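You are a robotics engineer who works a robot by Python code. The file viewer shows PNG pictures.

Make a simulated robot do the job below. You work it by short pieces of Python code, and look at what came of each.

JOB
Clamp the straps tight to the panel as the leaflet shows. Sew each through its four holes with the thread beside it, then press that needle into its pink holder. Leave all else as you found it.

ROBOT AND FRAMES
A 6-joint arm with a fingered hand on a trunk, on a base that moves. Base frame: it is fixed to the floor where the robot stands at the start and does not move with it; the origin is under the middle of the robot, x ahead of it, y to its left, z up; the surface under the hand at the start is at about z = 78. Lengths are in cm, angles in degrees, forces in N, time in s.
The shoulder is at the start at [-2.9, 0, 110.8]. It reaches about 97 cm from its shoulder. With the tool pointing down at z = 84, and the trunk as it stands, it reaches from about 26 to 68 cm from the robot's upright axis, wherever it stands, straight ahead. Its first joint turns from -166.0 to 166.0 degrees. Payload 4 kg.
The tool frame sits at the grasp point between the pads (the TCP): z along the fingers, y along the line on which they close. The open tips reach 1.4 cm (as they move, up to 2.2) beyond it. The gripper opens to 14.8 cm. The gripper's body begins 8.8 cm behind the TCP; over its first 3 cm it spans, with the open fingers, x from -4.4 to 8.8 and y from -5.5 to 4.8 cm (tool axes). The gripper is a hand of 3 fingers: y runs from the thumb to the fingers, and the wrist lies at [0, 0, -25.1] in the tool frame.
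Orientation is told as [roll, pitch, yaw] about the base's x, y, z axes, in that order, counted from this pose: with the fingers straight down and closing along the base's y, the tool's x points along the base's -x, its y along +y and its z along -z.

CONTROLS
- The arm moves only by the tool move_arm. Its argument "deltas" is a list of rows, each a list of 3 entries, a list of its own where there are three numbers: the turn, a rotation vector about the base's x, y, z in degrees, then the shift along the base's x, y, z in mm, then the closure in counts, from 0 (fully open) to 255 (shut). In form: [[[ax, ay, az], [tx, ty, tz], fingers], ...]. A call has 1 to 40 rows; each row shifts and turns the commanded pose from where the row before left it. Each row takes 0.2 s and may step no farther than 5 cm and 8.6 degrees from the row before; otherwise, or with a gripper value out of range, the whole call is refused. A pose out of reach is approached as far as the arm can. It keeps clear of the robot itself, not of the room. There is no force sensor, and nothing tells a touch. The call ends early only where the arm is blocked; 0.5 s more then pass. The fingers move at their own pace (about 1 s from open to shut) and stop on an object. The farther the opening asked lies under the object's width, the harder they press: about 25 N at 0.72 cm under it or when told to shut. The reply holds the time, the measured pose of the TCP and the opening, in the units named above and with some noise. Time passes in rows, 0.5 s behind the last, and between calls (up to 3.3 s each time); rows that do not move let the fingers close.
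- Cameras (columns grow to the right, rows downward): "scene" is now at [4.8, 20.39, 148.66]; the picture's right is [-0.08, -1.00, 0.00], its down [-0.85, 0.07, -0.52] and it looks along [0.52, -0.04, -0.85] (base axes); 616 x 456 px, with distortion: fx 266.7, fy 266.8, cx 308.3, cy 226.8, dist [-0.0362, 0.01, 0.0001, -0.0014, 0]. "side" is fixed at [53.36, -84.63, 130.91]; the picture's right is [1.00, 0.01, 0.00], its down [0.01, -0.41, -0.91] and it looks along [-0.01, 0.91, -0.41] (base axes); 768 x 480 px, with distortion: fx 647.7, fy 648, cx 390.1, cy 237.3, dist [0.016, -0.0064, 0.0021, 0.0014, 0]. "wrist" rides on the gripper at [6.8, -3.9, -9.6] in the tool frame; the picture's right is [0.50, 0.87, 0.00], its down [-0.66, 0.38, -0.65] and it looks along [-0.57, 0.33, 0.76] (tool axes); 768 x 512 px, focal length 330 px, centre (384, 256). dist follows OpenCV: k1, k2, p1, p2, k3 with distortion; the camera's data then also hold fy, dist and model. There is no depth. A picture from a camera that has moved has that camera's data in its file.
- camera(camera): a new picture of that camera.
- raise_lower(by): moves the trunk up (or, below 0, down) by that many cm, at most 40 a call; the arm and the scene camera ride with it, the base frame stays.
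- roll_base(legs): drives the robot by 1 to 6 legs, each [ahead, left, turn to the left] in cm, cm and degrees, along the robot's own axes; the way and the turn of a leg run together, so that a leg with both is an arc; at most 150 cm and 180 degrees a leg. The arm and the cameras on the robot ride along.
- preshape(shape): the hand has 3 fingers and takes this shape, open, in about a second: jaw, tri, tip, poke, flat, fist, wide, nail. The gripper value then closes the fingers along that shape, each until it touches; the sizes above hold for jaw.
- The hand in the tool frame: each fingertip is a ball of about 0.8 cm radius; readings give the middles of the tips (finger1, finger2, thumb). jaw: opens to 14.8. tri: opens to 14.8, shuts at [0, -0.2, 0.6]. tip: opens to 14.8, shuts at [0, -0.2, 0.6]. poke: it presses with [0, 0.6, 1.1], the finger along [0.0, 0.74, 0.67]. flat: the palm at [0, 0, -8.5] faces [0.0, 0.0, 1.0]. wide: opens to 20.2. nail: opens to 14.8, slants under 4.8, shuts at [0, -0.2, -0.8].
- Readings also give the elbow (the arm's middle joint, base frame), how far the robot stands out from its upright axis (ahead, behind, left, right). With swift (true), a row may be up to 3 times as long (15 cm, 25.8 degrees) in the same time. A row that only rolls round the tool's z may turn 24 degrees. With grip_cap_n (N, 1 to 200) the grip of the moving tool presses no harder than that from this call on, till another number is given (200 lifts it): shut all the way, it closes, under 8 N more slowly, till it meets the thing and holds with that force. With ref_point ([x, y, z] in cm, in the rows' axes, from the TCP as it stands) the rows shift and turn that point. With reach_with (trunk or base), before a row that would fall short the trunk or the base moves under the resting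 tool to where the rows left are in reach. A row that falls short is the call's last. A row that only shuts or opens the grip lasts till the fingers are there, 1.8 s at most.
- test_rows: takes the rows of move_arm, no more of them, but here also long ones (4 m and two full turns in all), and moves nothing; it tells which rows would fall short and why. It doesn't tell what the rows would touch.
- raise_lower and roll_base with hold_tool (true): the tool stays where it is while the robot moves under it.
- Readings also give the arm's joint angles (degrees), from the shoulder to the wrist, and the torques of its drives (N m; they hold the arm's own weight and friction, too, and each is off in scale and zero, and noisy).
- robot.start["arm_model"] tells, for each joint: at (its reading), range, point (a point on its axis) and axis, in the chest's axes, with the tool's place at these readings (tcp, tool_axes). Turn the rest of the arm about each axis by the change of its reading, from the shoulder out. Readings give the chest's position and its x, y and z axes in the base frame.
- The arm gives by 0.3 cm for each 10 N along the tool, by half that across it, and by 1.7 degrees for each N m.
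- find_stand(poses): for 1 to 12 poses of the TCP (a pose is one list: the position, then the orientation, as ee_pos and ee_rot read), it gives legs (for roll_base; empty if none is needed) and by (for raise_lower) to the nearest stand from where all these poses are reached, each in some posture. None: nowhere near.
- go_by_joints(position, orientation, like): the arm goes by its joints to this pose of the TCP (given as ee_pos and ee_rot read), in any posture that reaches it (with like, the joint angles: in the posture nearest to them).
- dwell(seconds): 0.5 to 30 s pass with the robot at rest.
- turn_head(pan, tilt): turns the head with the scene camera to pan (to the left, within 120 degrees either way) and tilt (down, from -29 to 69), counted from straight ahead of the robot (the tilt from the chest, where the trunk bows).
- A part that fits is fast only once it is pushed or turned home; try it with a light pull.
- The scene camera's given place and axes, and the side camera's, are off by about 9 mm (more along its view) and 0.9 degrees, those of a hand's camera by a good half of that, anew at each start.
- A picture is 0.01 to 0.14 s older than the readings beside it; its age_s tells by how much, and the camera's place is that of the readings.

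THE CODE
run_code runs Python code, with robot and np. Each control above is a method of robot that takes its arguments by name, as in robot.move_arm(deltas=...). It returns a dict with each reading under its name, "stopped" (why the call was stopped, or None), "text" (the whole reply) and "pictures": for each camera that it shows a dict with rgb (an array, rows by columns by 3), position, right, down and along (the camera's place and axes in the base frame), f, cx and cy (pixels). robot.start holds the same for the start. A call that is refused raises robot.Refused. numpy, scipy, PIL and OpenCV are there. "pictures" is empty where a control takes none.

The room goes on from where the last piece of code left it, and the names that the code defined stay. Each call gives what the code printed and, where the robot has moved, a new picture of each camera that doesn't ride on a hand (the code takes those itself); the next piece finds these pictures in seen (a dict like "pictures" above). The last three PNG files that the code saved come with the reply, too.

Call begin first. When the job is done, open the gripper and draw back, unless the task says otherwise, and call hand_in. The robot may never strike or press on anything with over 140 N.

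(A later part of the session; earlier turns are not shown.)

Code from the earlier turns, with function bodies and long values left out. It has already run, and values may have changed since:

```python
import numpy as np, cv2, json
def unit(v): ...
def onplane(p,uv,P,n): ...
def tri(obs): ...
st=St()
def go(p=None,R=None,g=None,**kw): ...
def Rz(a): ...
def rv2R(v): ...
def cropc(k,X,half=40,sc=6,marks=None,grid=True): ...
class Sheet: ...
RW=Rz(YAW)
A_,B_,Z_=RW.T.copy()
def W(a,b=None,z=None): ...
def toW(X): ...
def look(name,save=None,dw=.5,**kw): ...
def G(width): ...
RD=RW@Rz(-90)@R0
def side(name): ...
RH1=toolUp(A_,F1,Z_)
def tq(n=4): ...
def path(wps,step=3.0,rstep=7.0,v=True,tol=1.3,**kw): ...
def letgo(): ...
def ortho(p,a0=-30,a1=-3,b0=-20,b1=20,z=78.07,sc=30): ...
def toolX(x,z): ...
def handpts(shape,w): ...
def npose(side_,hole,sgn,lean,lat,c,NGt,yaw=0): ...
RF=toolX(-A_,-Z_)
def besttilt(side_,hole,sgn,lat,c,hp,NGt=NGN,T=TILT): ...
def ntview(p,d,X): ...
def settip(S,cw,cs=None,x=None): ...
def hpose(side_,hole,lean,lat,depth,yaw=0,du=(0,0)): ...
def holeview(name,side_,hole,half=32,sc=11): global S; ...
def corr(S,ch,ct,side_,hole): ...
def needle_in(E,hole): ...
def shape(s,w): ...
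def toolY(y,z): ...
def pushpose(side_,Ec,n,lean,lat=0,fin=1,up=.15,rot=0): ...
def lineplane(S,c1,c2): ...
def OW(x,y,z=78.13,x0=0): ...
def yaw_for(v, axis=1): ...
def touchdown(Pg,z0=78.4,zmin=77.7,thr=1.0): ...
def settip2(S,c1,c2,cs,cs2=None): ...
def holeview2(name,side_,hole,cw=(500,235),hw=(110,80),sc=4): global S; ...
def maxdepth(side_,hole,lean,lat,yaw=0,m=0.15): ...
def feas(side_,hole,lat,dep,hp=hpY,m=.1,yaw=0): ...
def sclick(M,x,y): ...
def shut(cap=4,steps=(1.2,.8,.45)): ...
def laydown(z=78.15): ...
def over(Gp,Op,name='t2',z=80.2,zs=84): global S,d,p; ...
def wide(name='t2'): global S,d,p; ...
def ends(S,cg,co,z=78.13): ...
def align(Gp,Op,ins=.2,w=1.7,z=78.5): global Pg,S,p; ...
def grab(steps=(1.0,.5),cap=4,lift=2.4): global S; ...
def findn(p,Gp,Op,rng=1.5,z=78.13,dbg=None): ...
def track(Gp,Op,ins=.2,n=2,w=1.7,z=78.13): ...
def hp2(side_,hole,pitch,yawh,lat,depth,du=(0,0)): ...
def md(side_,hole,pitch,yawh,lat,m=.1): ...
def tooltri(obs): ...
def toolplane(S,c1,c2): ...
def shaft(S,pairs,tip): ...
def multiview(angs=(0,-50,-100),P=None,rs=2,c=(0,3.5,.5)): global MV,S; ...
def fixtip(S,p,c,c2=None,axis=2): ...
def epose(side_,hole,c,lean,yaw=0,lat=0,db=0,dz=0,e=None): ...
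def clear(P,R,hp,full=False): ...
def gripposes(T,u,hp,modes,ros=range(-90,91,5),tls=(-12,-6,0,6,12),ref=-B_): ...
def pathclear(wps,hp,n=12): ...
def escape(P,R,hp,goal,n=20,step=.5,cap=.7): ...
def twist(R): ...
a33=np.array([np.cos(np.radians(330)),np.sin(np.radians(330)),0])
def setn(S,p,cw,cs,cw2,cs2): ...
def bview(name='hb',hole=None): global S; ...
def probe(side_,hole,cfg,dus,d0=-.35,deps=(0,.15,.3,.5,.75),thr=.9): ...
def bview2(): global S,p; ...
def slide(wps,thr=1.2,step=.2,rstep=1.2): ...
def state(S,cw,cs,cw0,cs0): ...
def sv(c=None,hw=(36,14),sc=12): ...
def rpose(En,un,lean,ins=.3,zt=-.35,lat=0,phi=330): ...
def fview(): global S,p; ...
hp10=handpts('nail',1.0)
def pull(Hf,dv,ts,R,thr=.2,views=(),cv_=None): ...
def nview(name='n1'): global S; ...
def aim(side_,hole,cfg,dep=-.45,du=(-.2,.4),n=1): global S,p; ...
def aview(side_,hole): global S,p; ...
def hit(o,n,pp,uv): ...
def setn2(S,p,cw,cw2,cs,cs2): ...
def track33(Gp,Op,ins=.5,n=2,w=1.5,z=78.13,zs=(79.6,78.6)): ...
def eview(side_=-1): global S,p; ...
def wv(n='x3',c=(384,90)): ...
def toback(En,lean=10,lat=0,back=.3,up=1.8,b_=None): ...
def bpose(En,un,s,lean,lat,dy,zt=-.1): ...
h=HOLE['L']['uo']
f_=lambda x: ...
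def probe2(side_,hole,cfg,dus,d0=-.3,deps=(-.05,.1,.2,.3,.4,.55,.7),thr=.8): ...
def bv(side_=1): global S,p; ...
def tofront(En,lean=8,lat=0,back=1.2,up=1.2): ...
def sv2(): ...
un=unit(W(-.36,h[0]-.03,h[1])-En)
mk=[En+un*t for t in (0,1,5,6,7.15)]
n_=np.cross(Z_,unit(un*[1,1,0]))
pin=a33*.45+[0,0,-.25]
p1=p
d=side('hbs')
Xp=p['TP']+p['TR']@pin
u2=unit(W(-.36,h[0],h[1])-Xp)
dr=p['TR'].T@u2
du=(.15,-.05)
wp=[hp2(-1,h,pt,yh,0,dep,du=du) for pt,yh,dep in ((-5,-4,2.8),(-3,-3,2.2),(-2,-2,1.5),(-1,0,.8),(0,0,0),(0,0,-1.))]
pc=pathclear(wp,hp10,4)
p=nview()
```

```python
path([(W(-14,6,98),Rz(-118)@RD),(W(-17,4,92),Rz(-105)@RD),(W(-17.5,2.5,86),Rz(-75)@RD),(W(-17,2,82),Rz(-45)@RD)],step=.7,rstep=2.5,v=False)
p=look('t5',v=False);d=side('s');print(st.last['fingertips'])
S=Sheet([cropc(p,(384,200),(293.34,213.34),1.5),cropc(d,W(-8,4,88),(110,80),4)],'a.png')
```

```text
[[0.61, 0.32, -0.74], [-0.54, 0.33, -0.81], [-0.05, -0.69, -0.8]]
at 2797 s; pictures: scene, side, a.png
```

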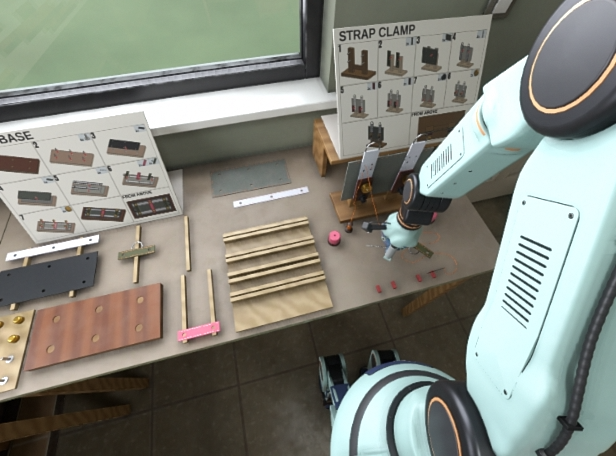

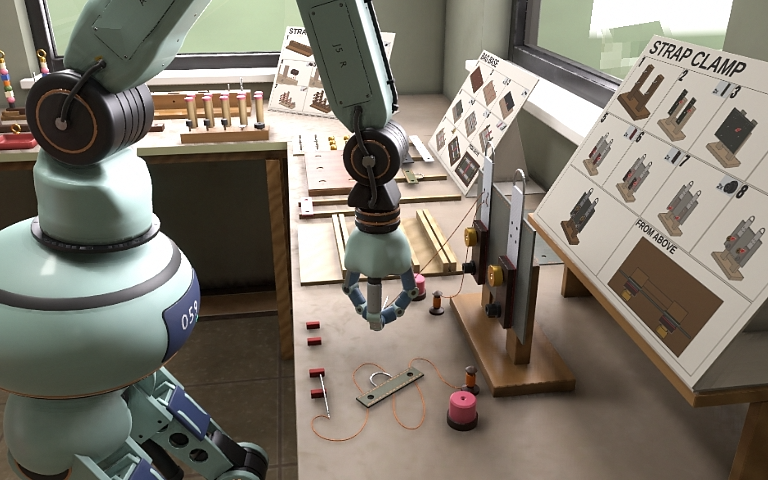

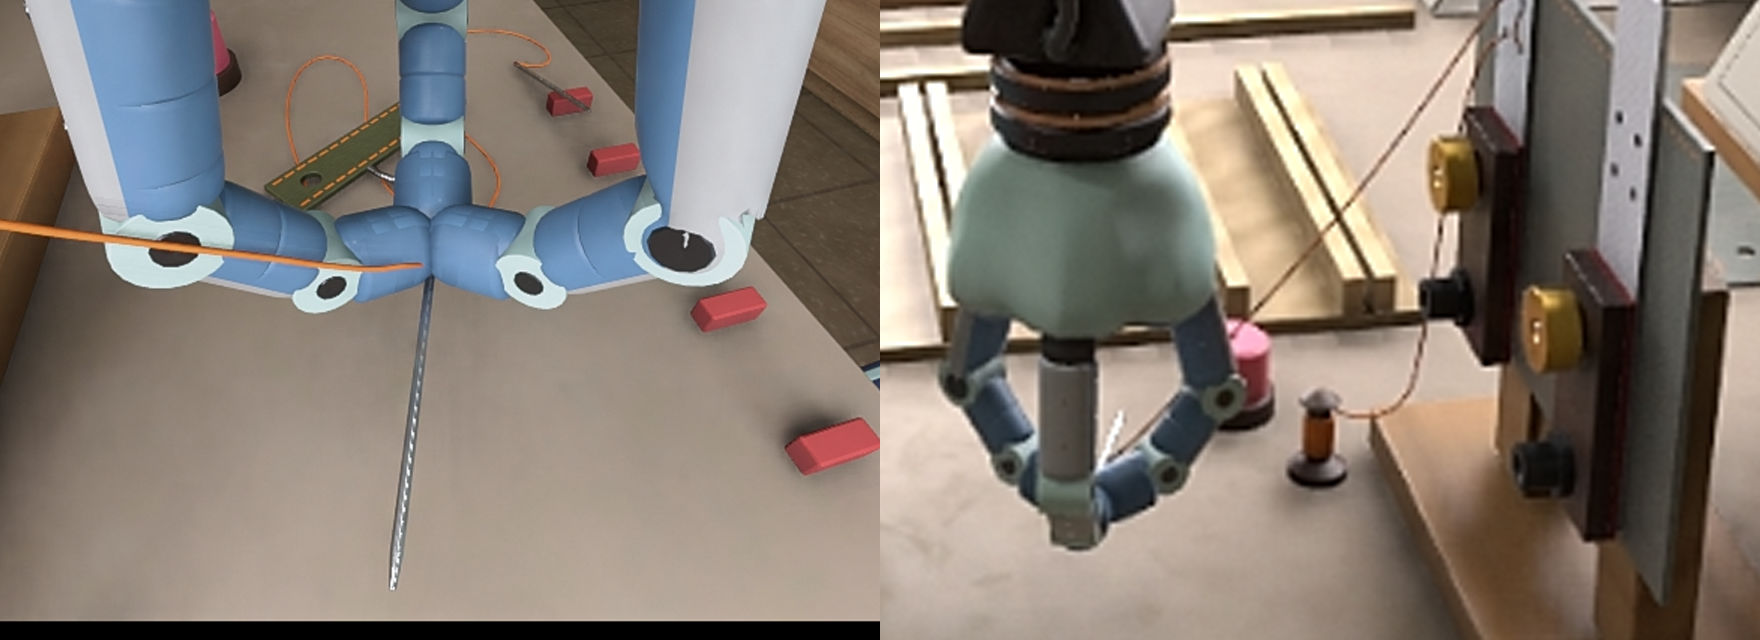

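```python
path([(W(-19,3,80.5),Rz(-105)@RD),(W(-17.5,3.3,79.3),Rz(-105)@RD)],step=.6,rstep=3,v=False);go(W(-17.2,3.4,78.3),step=.3,v=False)
go(g=G(.4),v=False);go(g=G(1.0),v=False);go(g=G(1.5),v=False);go(st.p+Z_*3.5-A_*.5,step=.8,v=False)
p=look('t5',v=False);d=side('s')
S=Sheet([cropc(p,(384,180),(220,160),2),cropc(d,W(-10,4,84),(88,64),5)],'a.png')
```

```text
at 2808 s; pictures: scene, side, a.png
```

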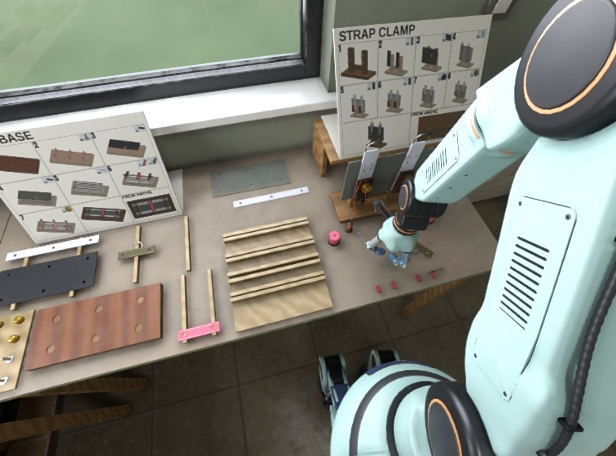

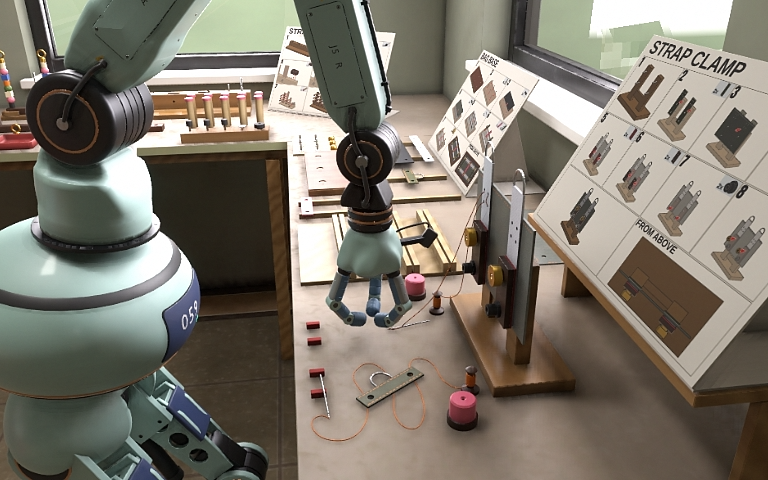

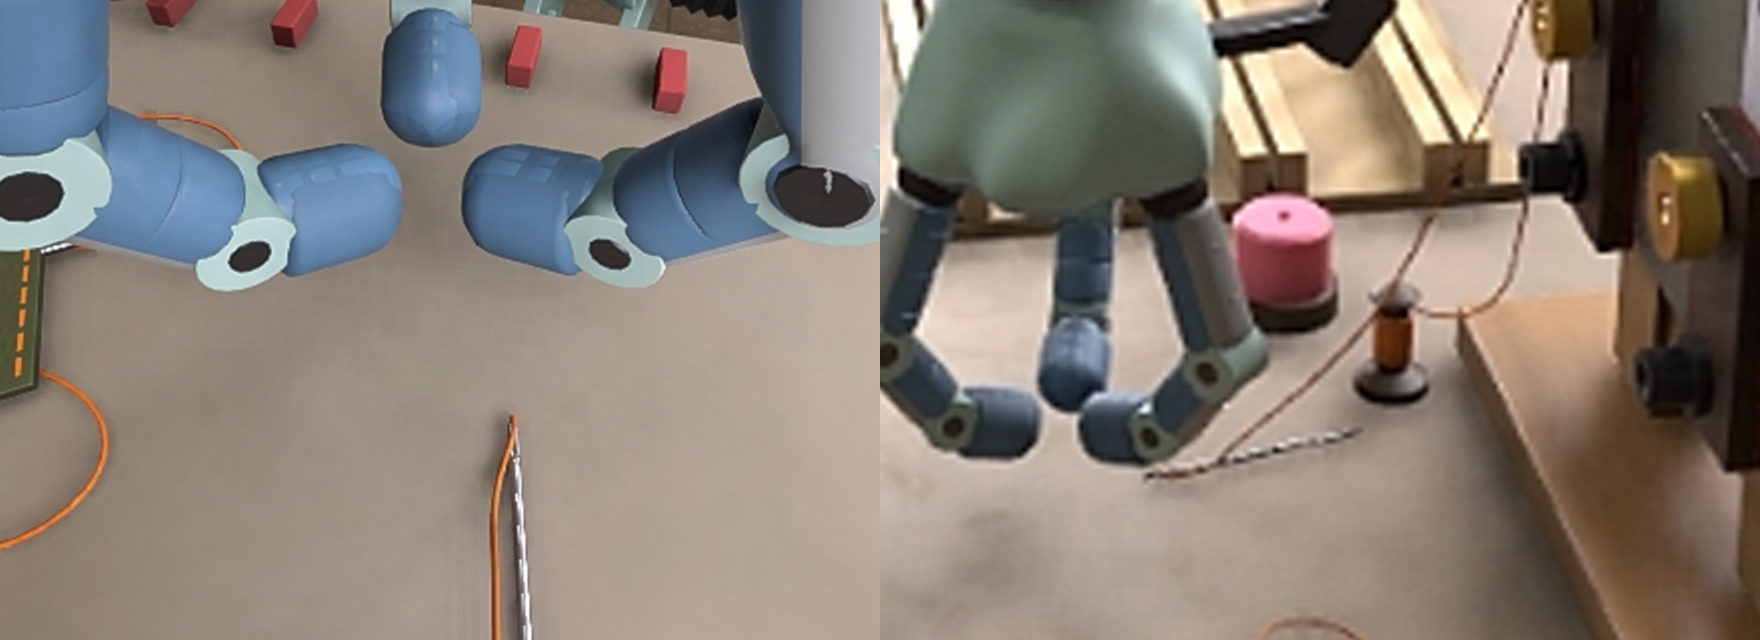

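```python
def trackg(Gp,Op,phi,ins=.5,n=2,w=1.5,z=78.13,zs=(79.6,78.6),rng=1.0):
    for i in range(n):
        p=look('t3',v=False);Gp,Op=findn(p,Gp,Op,rng=rng,z=z);v=unit(Op-Gp);Pg=Gp+v*ins-(p['TP']-p['cp'])
        go(np.r_[Pg[:2],zs[min(i,len(zs)-1)]],Rz(yaw_for(v)+phi-90-360*(phi>300))@RD,G(w),v=False)
    return Gp,Op
Gp,Op=ends(S,(513,417),(527,638));Op=Gp+unit(Op-Gp)*7.15;v=unit(Op-Gp);print(yaw_for(v))
P_=st.p.copy();path([(P_,Rz(-25)@RD),(P_,Rz(55)@RD),(np.r_[Gp[:2],81.5]-v*.5,Rz(yaw_for(v)+120)@RD)],rstep=8,v=False)
p=look('t5',v=False);d=side('s');print(st.last['joint angles'])
S=Sheet([cropc(p,(330,220),(220,160),2,marks=[Gp,Op]),cropc(d,W(-10,5,80),(44,32),10,marks=[Gp,Op])],'a.png')
```

```text
grip end [-15.01   5.71  78.13] other [-11.44   6.62  78.13] len 3.68
14.27293312810072
[2.6, 27.8, 0.0, 127.6, 2.4, 16.5, -148.7]
at 2819 s; pictures: scene, side, a.png
```

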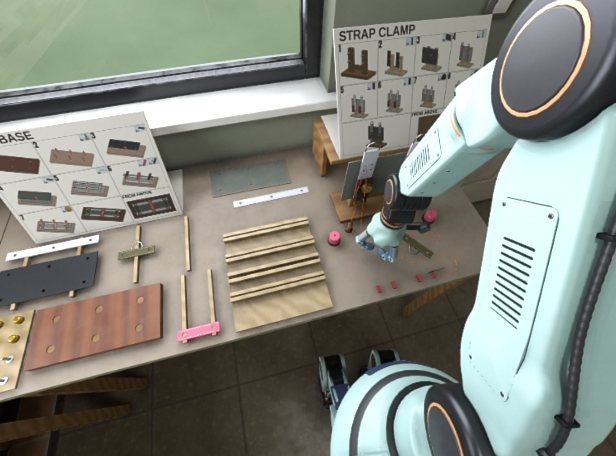

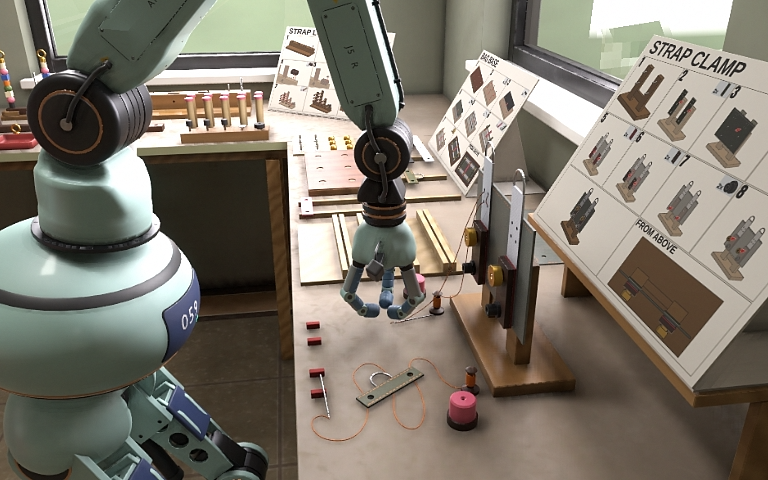

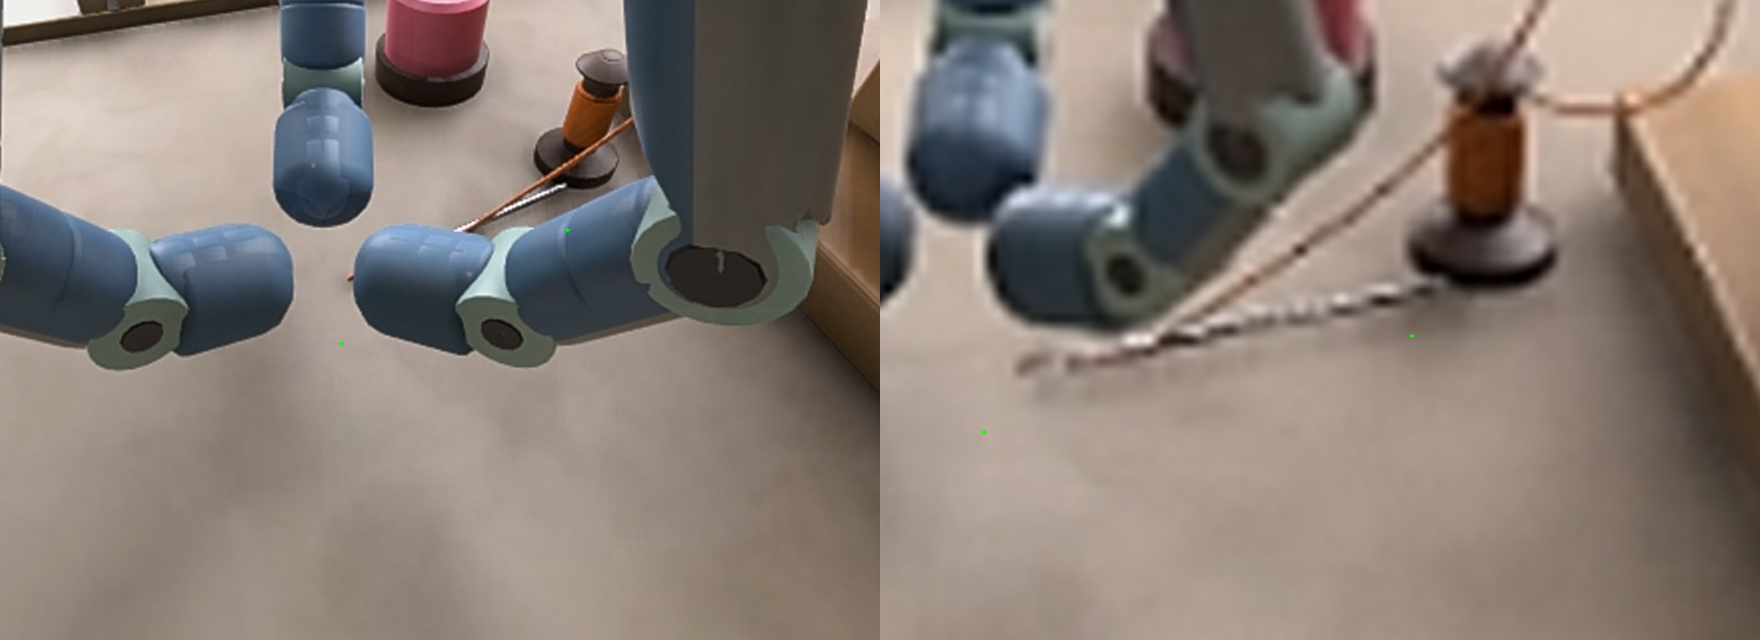

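```python
E_,e=tri([S(348,279),S(1020,370)]);print(toW(E_),e);T_,e=tri([S(566,185),S(1452,287)]);print(toW(T_),e,np.linalg.norm(E_-T_))
robot.dwell(seconds=2);p=look('t5',v=False);d=side('s')
S=Sheet([cropc(p,(330,220),(220,160),2,marks=[E_,T_]),cropc(d,W(-10,5,80),(44,32),10,marks=[E_,T_])],'a.png')
```

```text
[-14.19   7.67  77.92] [array([-0.6,  0.2]), array([-0.2,  0.1])]
[-7.03  9.28 77.84] [array([ 0.2, -0.3]), array([ 0.1, -0.1])] 7.338013776923455
at 2826 s; pictures: scene, side, a.png
```

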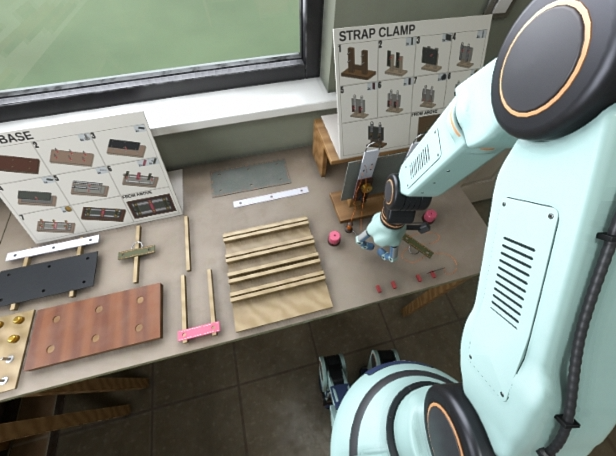

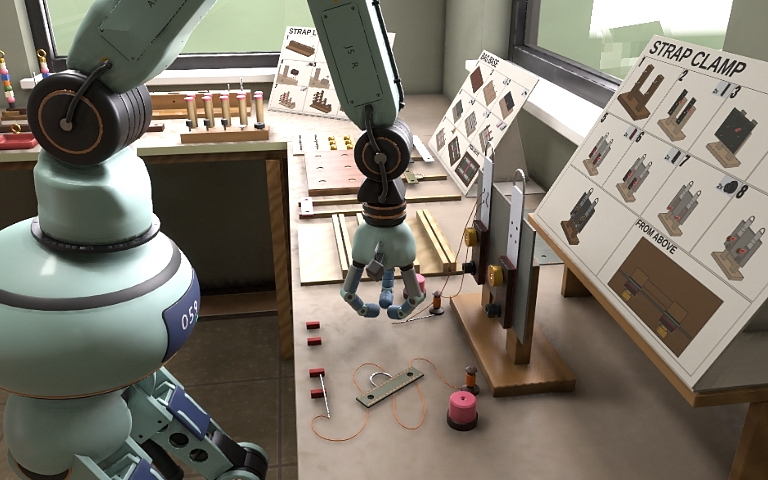

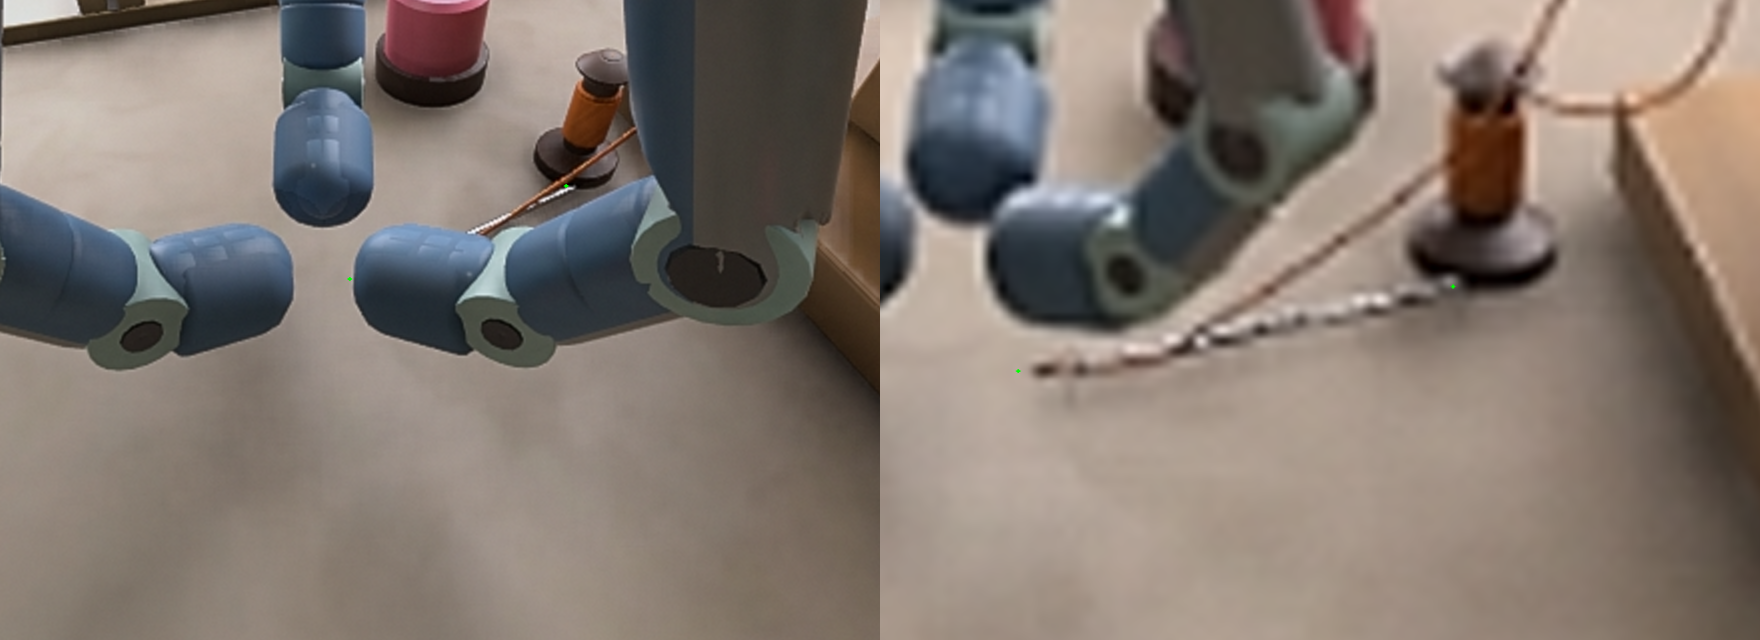

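```python
T_=onplane(*S(575,187),W(0,0,78.13),Z_);v=unit((T_-onplane(*S(470,233),W(0,0,78.13),Z_))*[1,1,0]);print(yaw_for(v));v=unit((T_-E_)*[1,1,0]*1.0);v=unit(A_*np.cos(.225)+B_*np.sin(.225));Op=T_;Gp=T_-v*7.15;print(toW(Gp))
off=p['TP']-p['cp']
go(np.r_[(Gp+v*.7-off)[:2],78.6],Rz(yaw_for(v)+120)@RD,G(1.5),step=1,v=False)
p=look('t3');S=Sheet([cropc(p,(330,245),(110,80),6,marks=[Gp,Op,p['TP']*[1,1,0]+[0,0,78.13]])],'a.png')
```

```text
12.459380747801127
[-14.     7.31  78.13]
loc n 0 corr [0. 0. 0. 0. 0. 0.] tool W [-13.26   7.48  78.53] vs cmd [ 0.09 -0.09 -0.07] [0.27 0.28 0.11]
at 2832 s; pictures: scene, side, a.png
```

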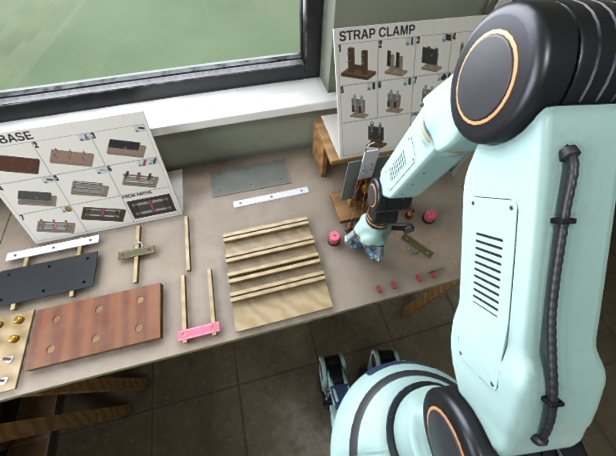

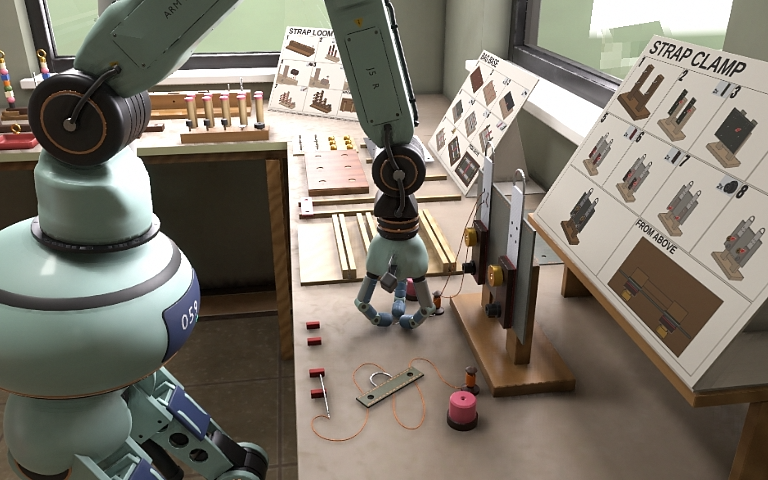

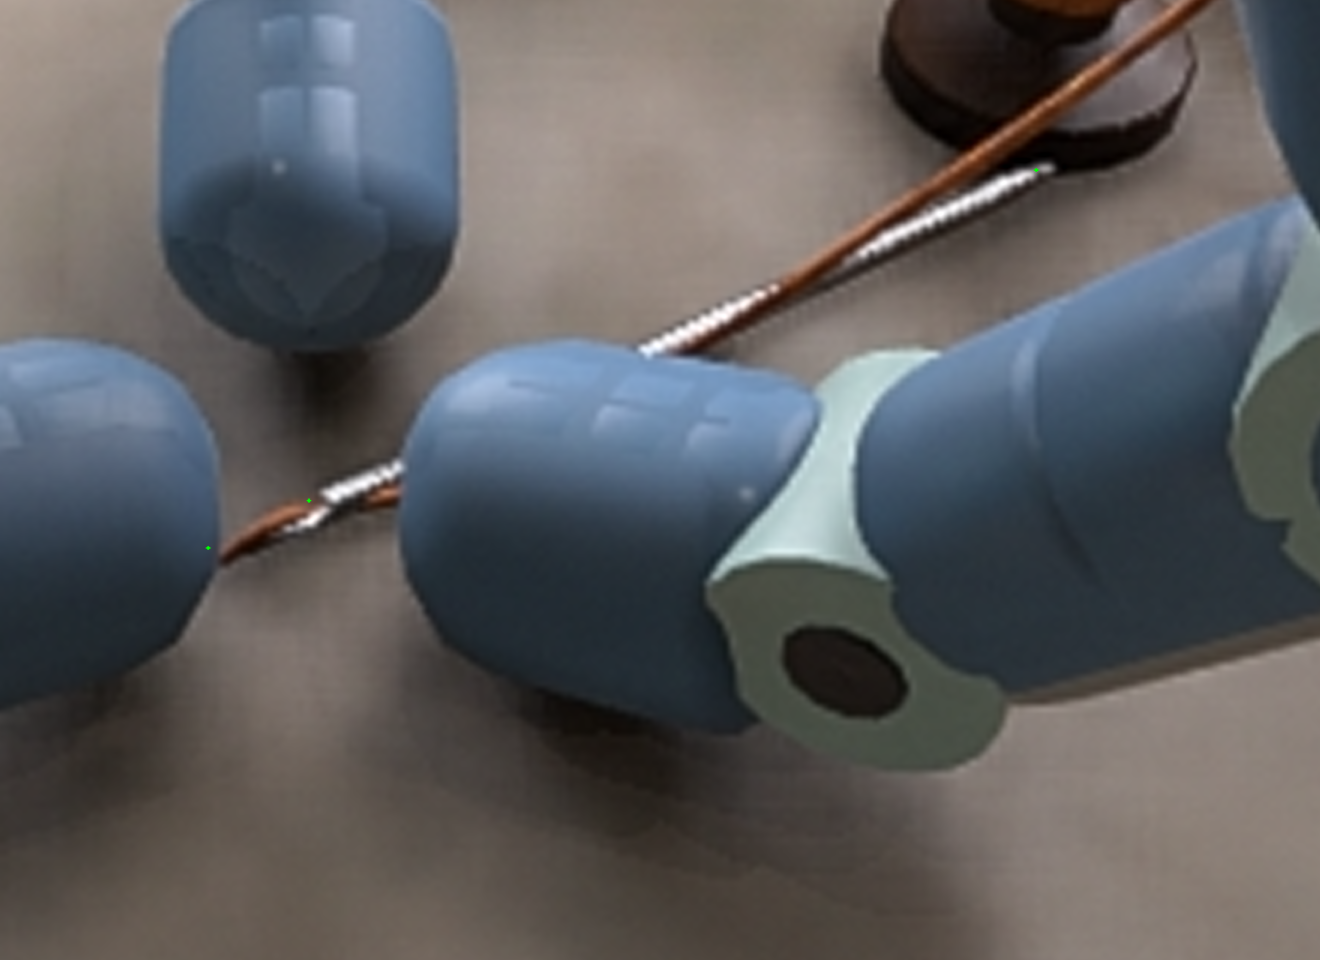

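```python
n_=np.cross(Z_,v)
touchdown(st.p-n_*.06,z0=78.3,zmin=77.6);shut(5,())
go(st.p+Z_*.8-v*.6,step=.4,v=False);p2=look('t4',v=False)
go(st.p+Z_*4-v*1,step=.6,v=False);p3=look('t5',v=False);d=side('s');print(st.last['fingertips'])
S=Sheet([cropc(p2,(300,250),(110,80),4),cropc(p3,(300,250),(110,80),4),cropc(d,st.p+v*3,(44,32),10)],'a.png',2)
```

```text
down at 77.75 77.96 [ 0.27  1.92  0.3   0.98  0.   -0.06  0.06] [[1.24, 0.7, -0.79], [-1.32, 0.83, -0.84], [-0.04, -1.52, -0.8]]
0.19 [[0.79, 0.52, -0.78], [-0.67, 0.38, -0.77], [0.0, -0.9, -0.7]]
[[0.83, 0.44, -0.78], [-0.42, 0.12, -0.79], [0.03, -0.98, -0.79]]
at 2848 s; pictures: scene, side, a.png
```

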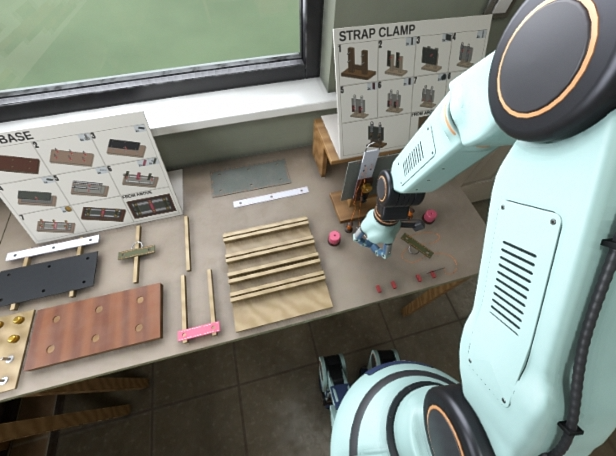

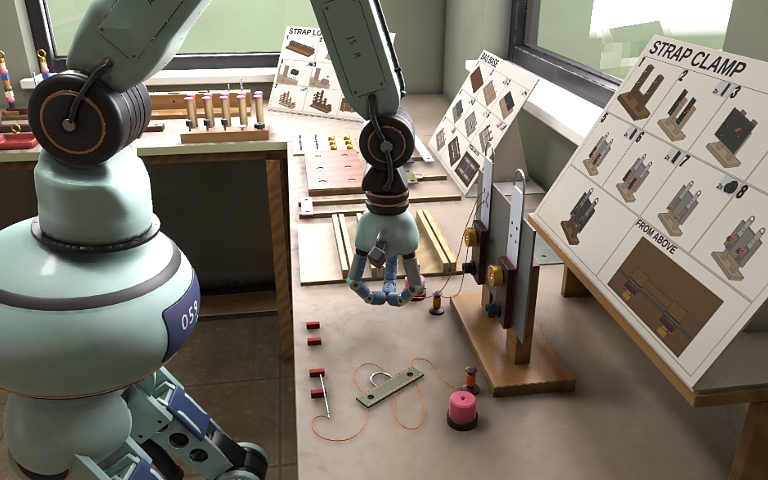

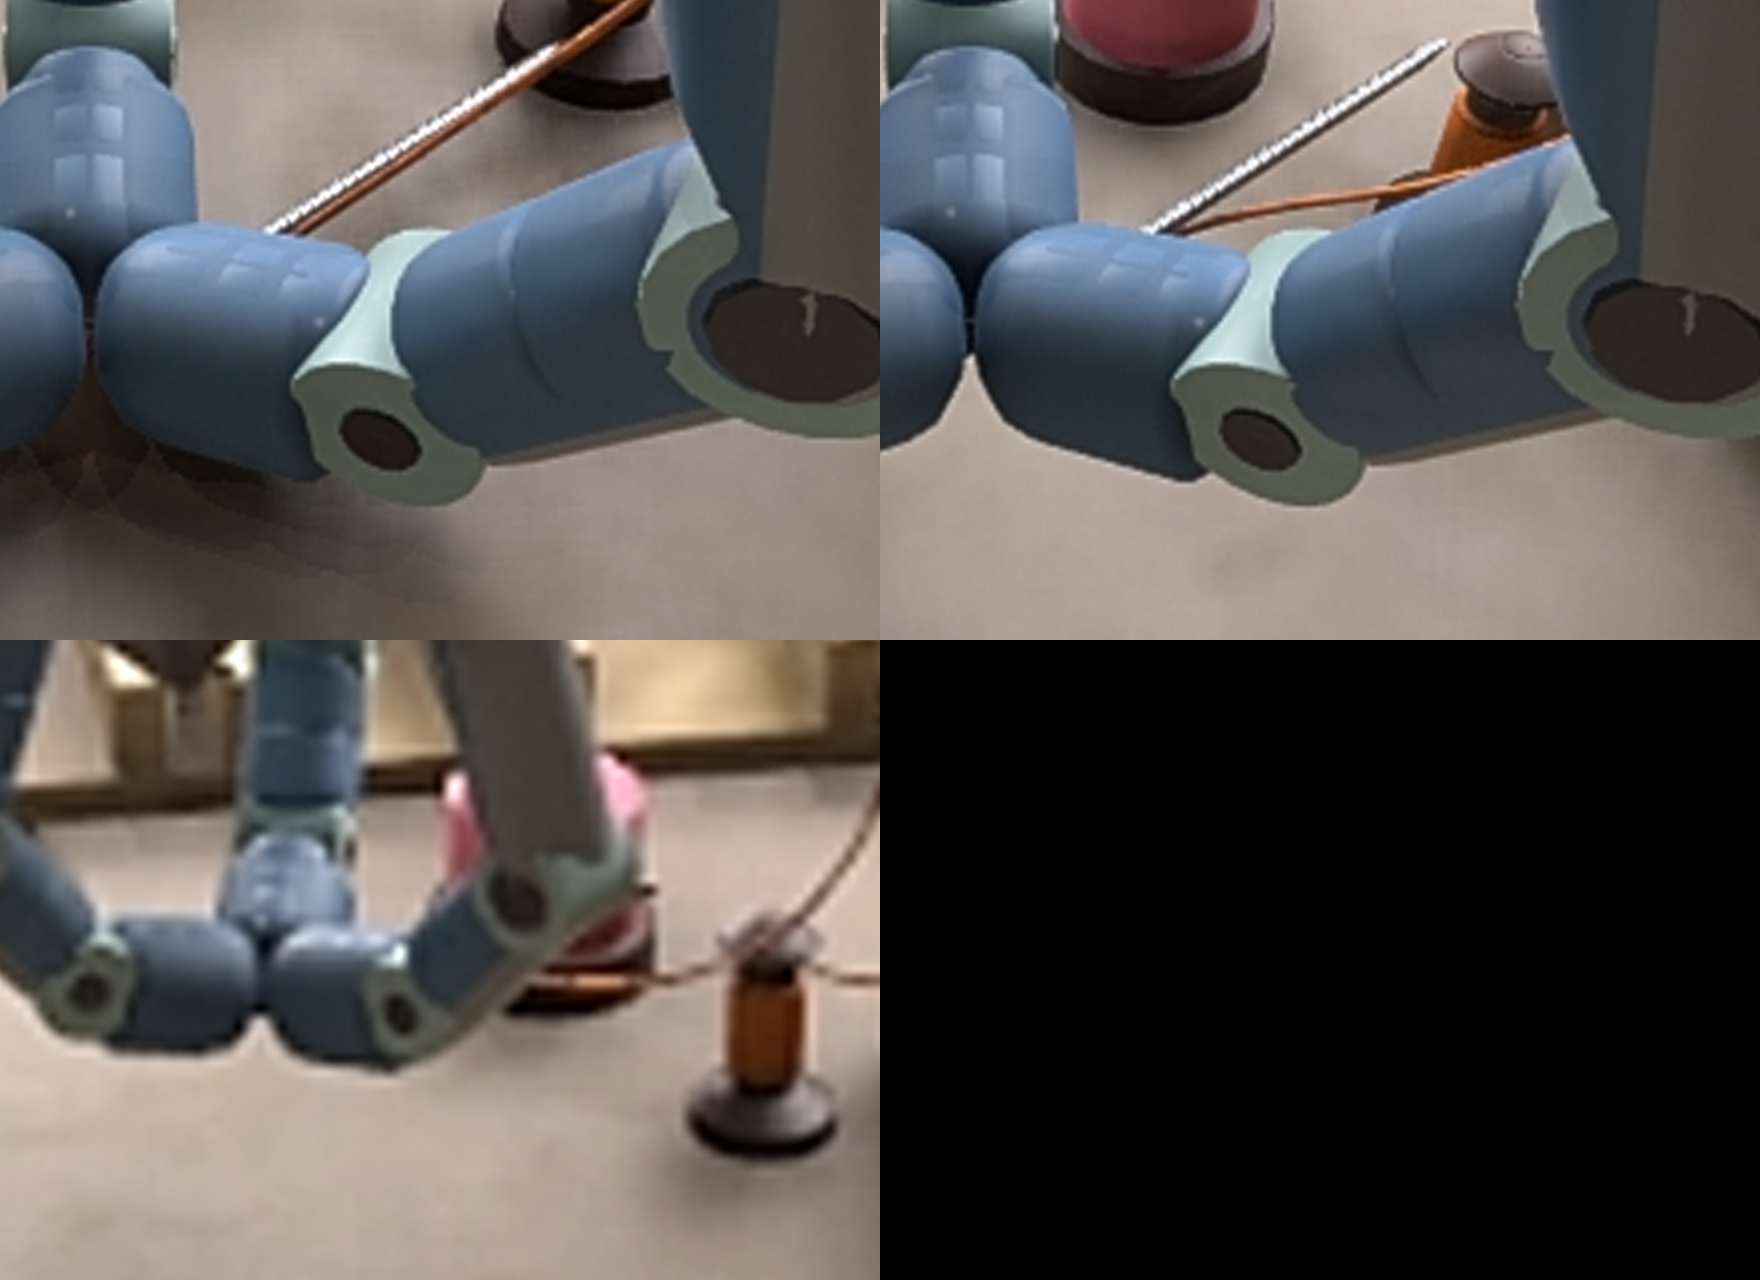

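```python
Hf=W(-.82,*h);dv=RW@unit(np.array([-.55,-.05,.83]));Rp=Rz(125)@RD
path([(W(-17,6.5,100),Rp),(Hf+dv*27,Rp)],step=1.2,v=False)
fr=[];t0=tq(2)
for t_ in (31,35,37,38.5,40):
    go(Hf+dv*t_,Rp,step=.6,v=False);t=tq(1)-t0;print(t_,np.round(t[4:6],2));d=side('s')
    fr.append(cropc(d,W(-1.3,6,98),(12.5,20),14));fr.append(cropc(d,W(-3,9,84),(25,40),7))
    if np.hypot(t[4],t[5])>.2: break
S=Sheet(fr[0::2]+fr[1::2],'a.png',len(fr)//2);print(st.last['fingertips'])
```

```text
31 [-0.02  0.01]
35 [-0.03  0.  ]
37 [-0.01  0.03]
38.5 [-0.03  0.05]
40 [-0.02  0.01]
[[0.83, 0.44, -0.78], [-0.42, 0.12, -0.79], [0.03, -0.98, -0.79]]
at 2867 s; pictures: scene, side, a.png
```

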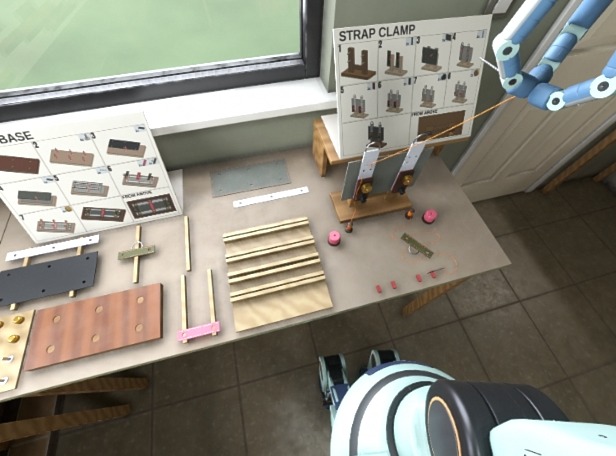

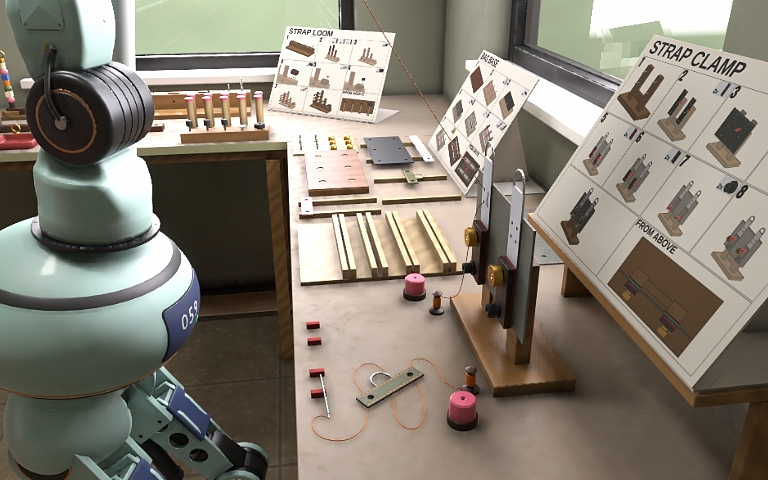

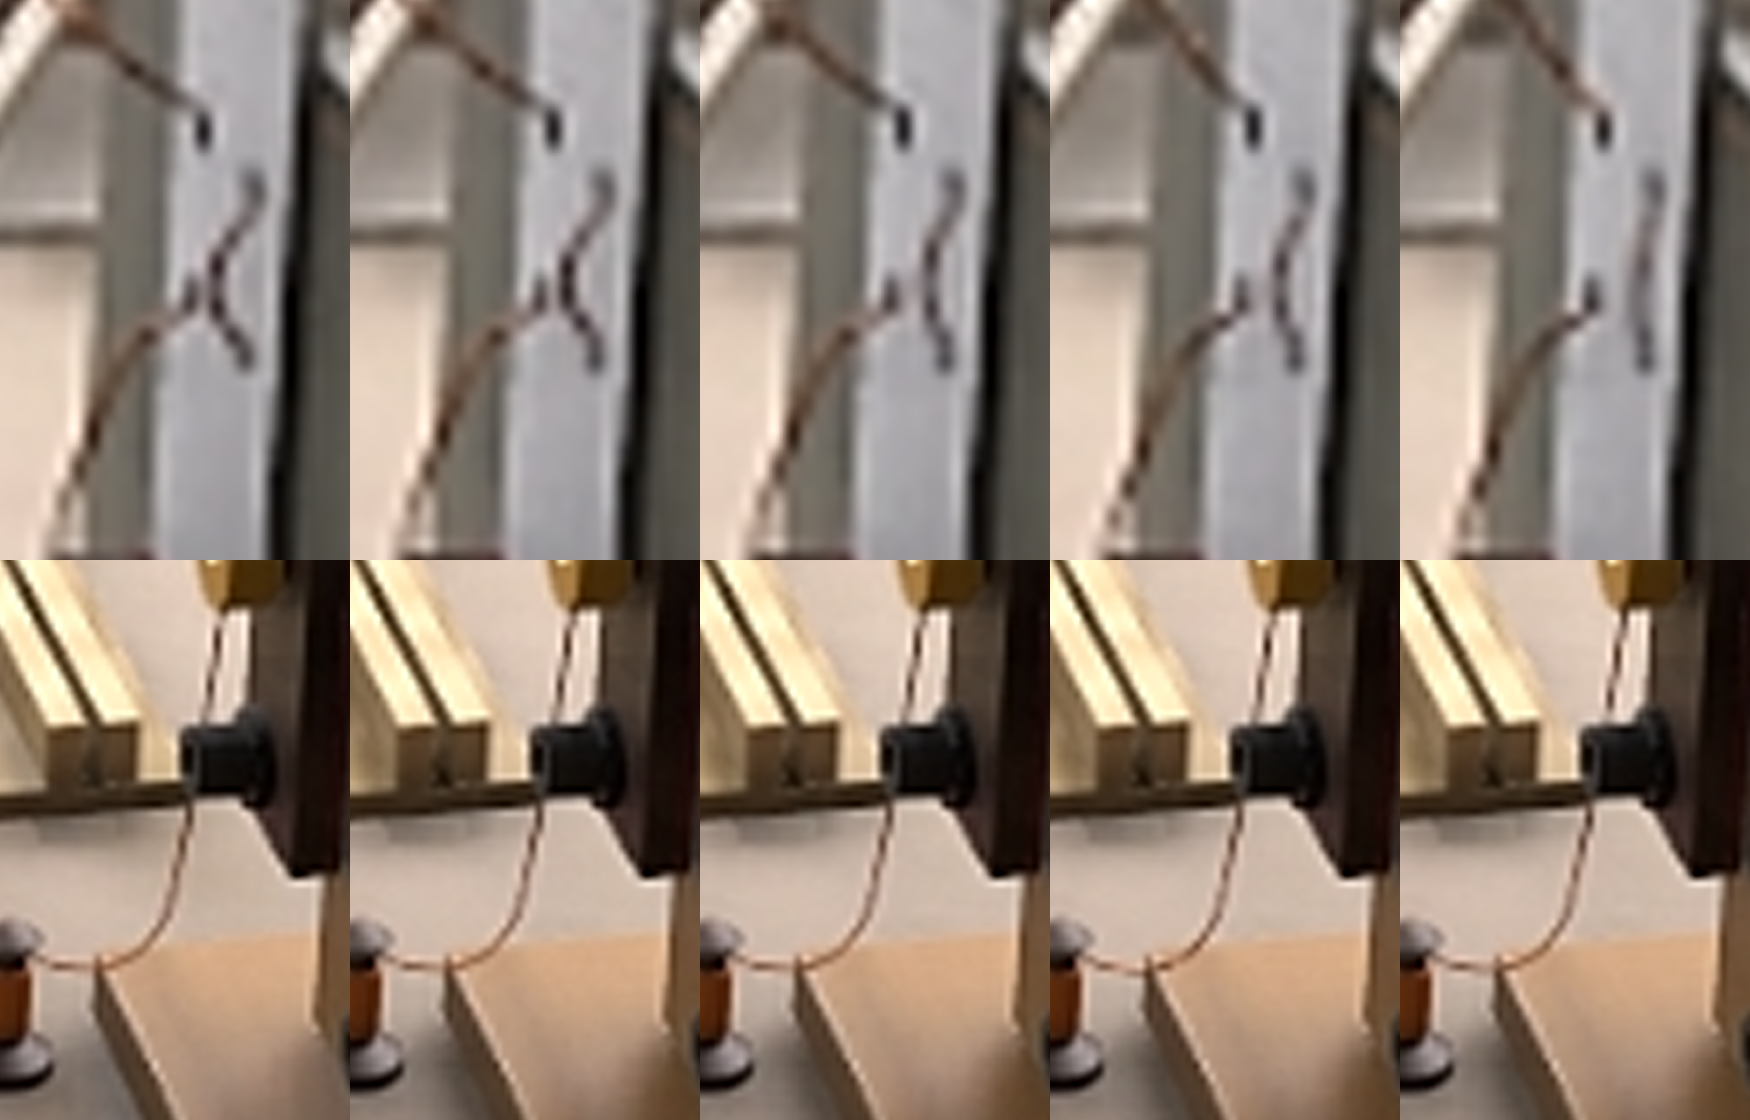

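```python
fr=[]
for t_ in (41,42,42.8,43.6):
    go(Hf+dv*t_,Rp,step=.4,v=False);t=tq(1)-t0;print(t_,np.round(t[4:6],2));d=side('s')
    fr.append(cropc(d,W(-1.3,6,98),(12.5,20),14));fr.append(cropc(d,W(-3.5,9,84),(25,40),7))
    if np.hypot(t[4],t[5])>.13: break
S=Sheet(fr[0::2]+fr[1::2],'a.png',len(fr)//2);print(st.last['fingertips'])
```

```text
41 [-0.04  0.08]
42 [-0.15  0.33]
[[0.88, 0.46, -0.76], [-0.42, 0.17, -0.84], [0.0, -0.97, -0.82]]
at 2870 s; pictures: scene, side, a.png
```

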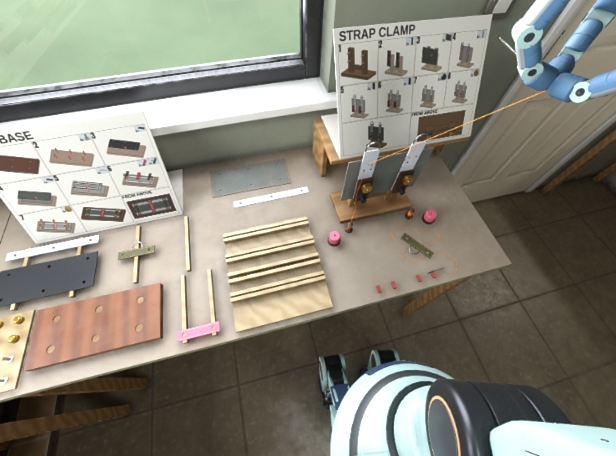

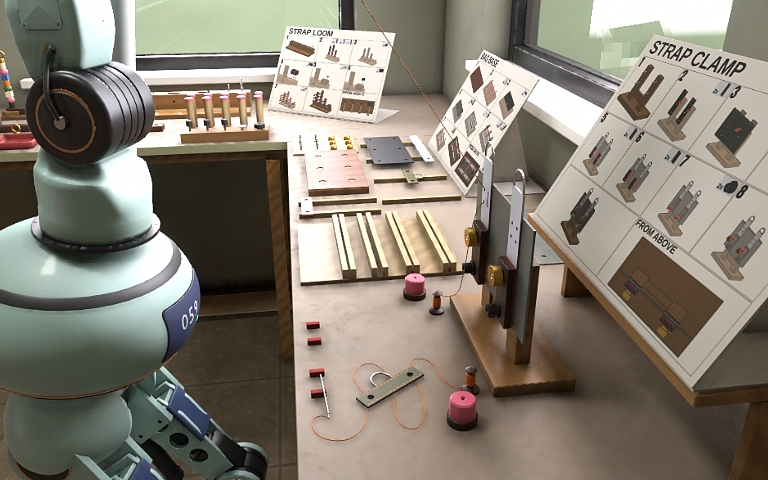

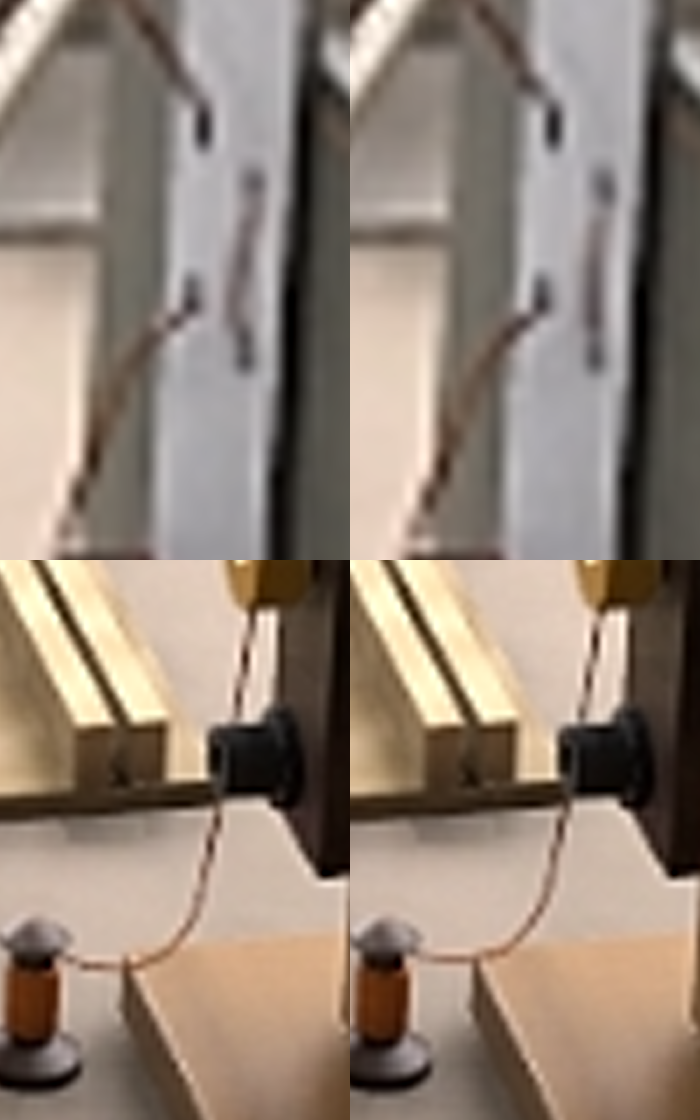

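```python
path([(Hf+dv*25,Rp),(W(-15,9,102),Rz(120)@RD)],step=1.2,v=False)
a21=np.array([np.cos(np.radians(210)),np.sin(np.radians(210)),0]);st.nt=a21*6.5;st.ng=-a21*.65
p=look('n1');d=side('n1s');mk=[p['TP']+p['TR']@(st.nt*t+st.ng*(1-t)) for t in (1,.8,.6,.4)]
S=Sheet([cropc(p,(270,280),(146.67,106.67),3,marks=mk),cropc(d,mk[2],(44,32),10,marks=mk)],'a.png')
print(RH1@np.eye(3),RF)
```

```text
loc n 6 corr [-0.03 -0.05  0.   -0.03  0.08  0.03] tool W [-15.11   8.77 101.96] vs cmd [-0.11 -0.23 -0.04] [0.12 0.3  0.11]
[[-0.08  0.14  0.99]
 [ 0.49 -0.85  0.17]
 [ 0.87  0.5   0.  ]] [[-0.99 -0.17  0.  ]
 [-0.17  0.99  0.  ]
 [-0.    0.   -1.  ]]
at 2879 s; pictures: scene, side, a.png
```

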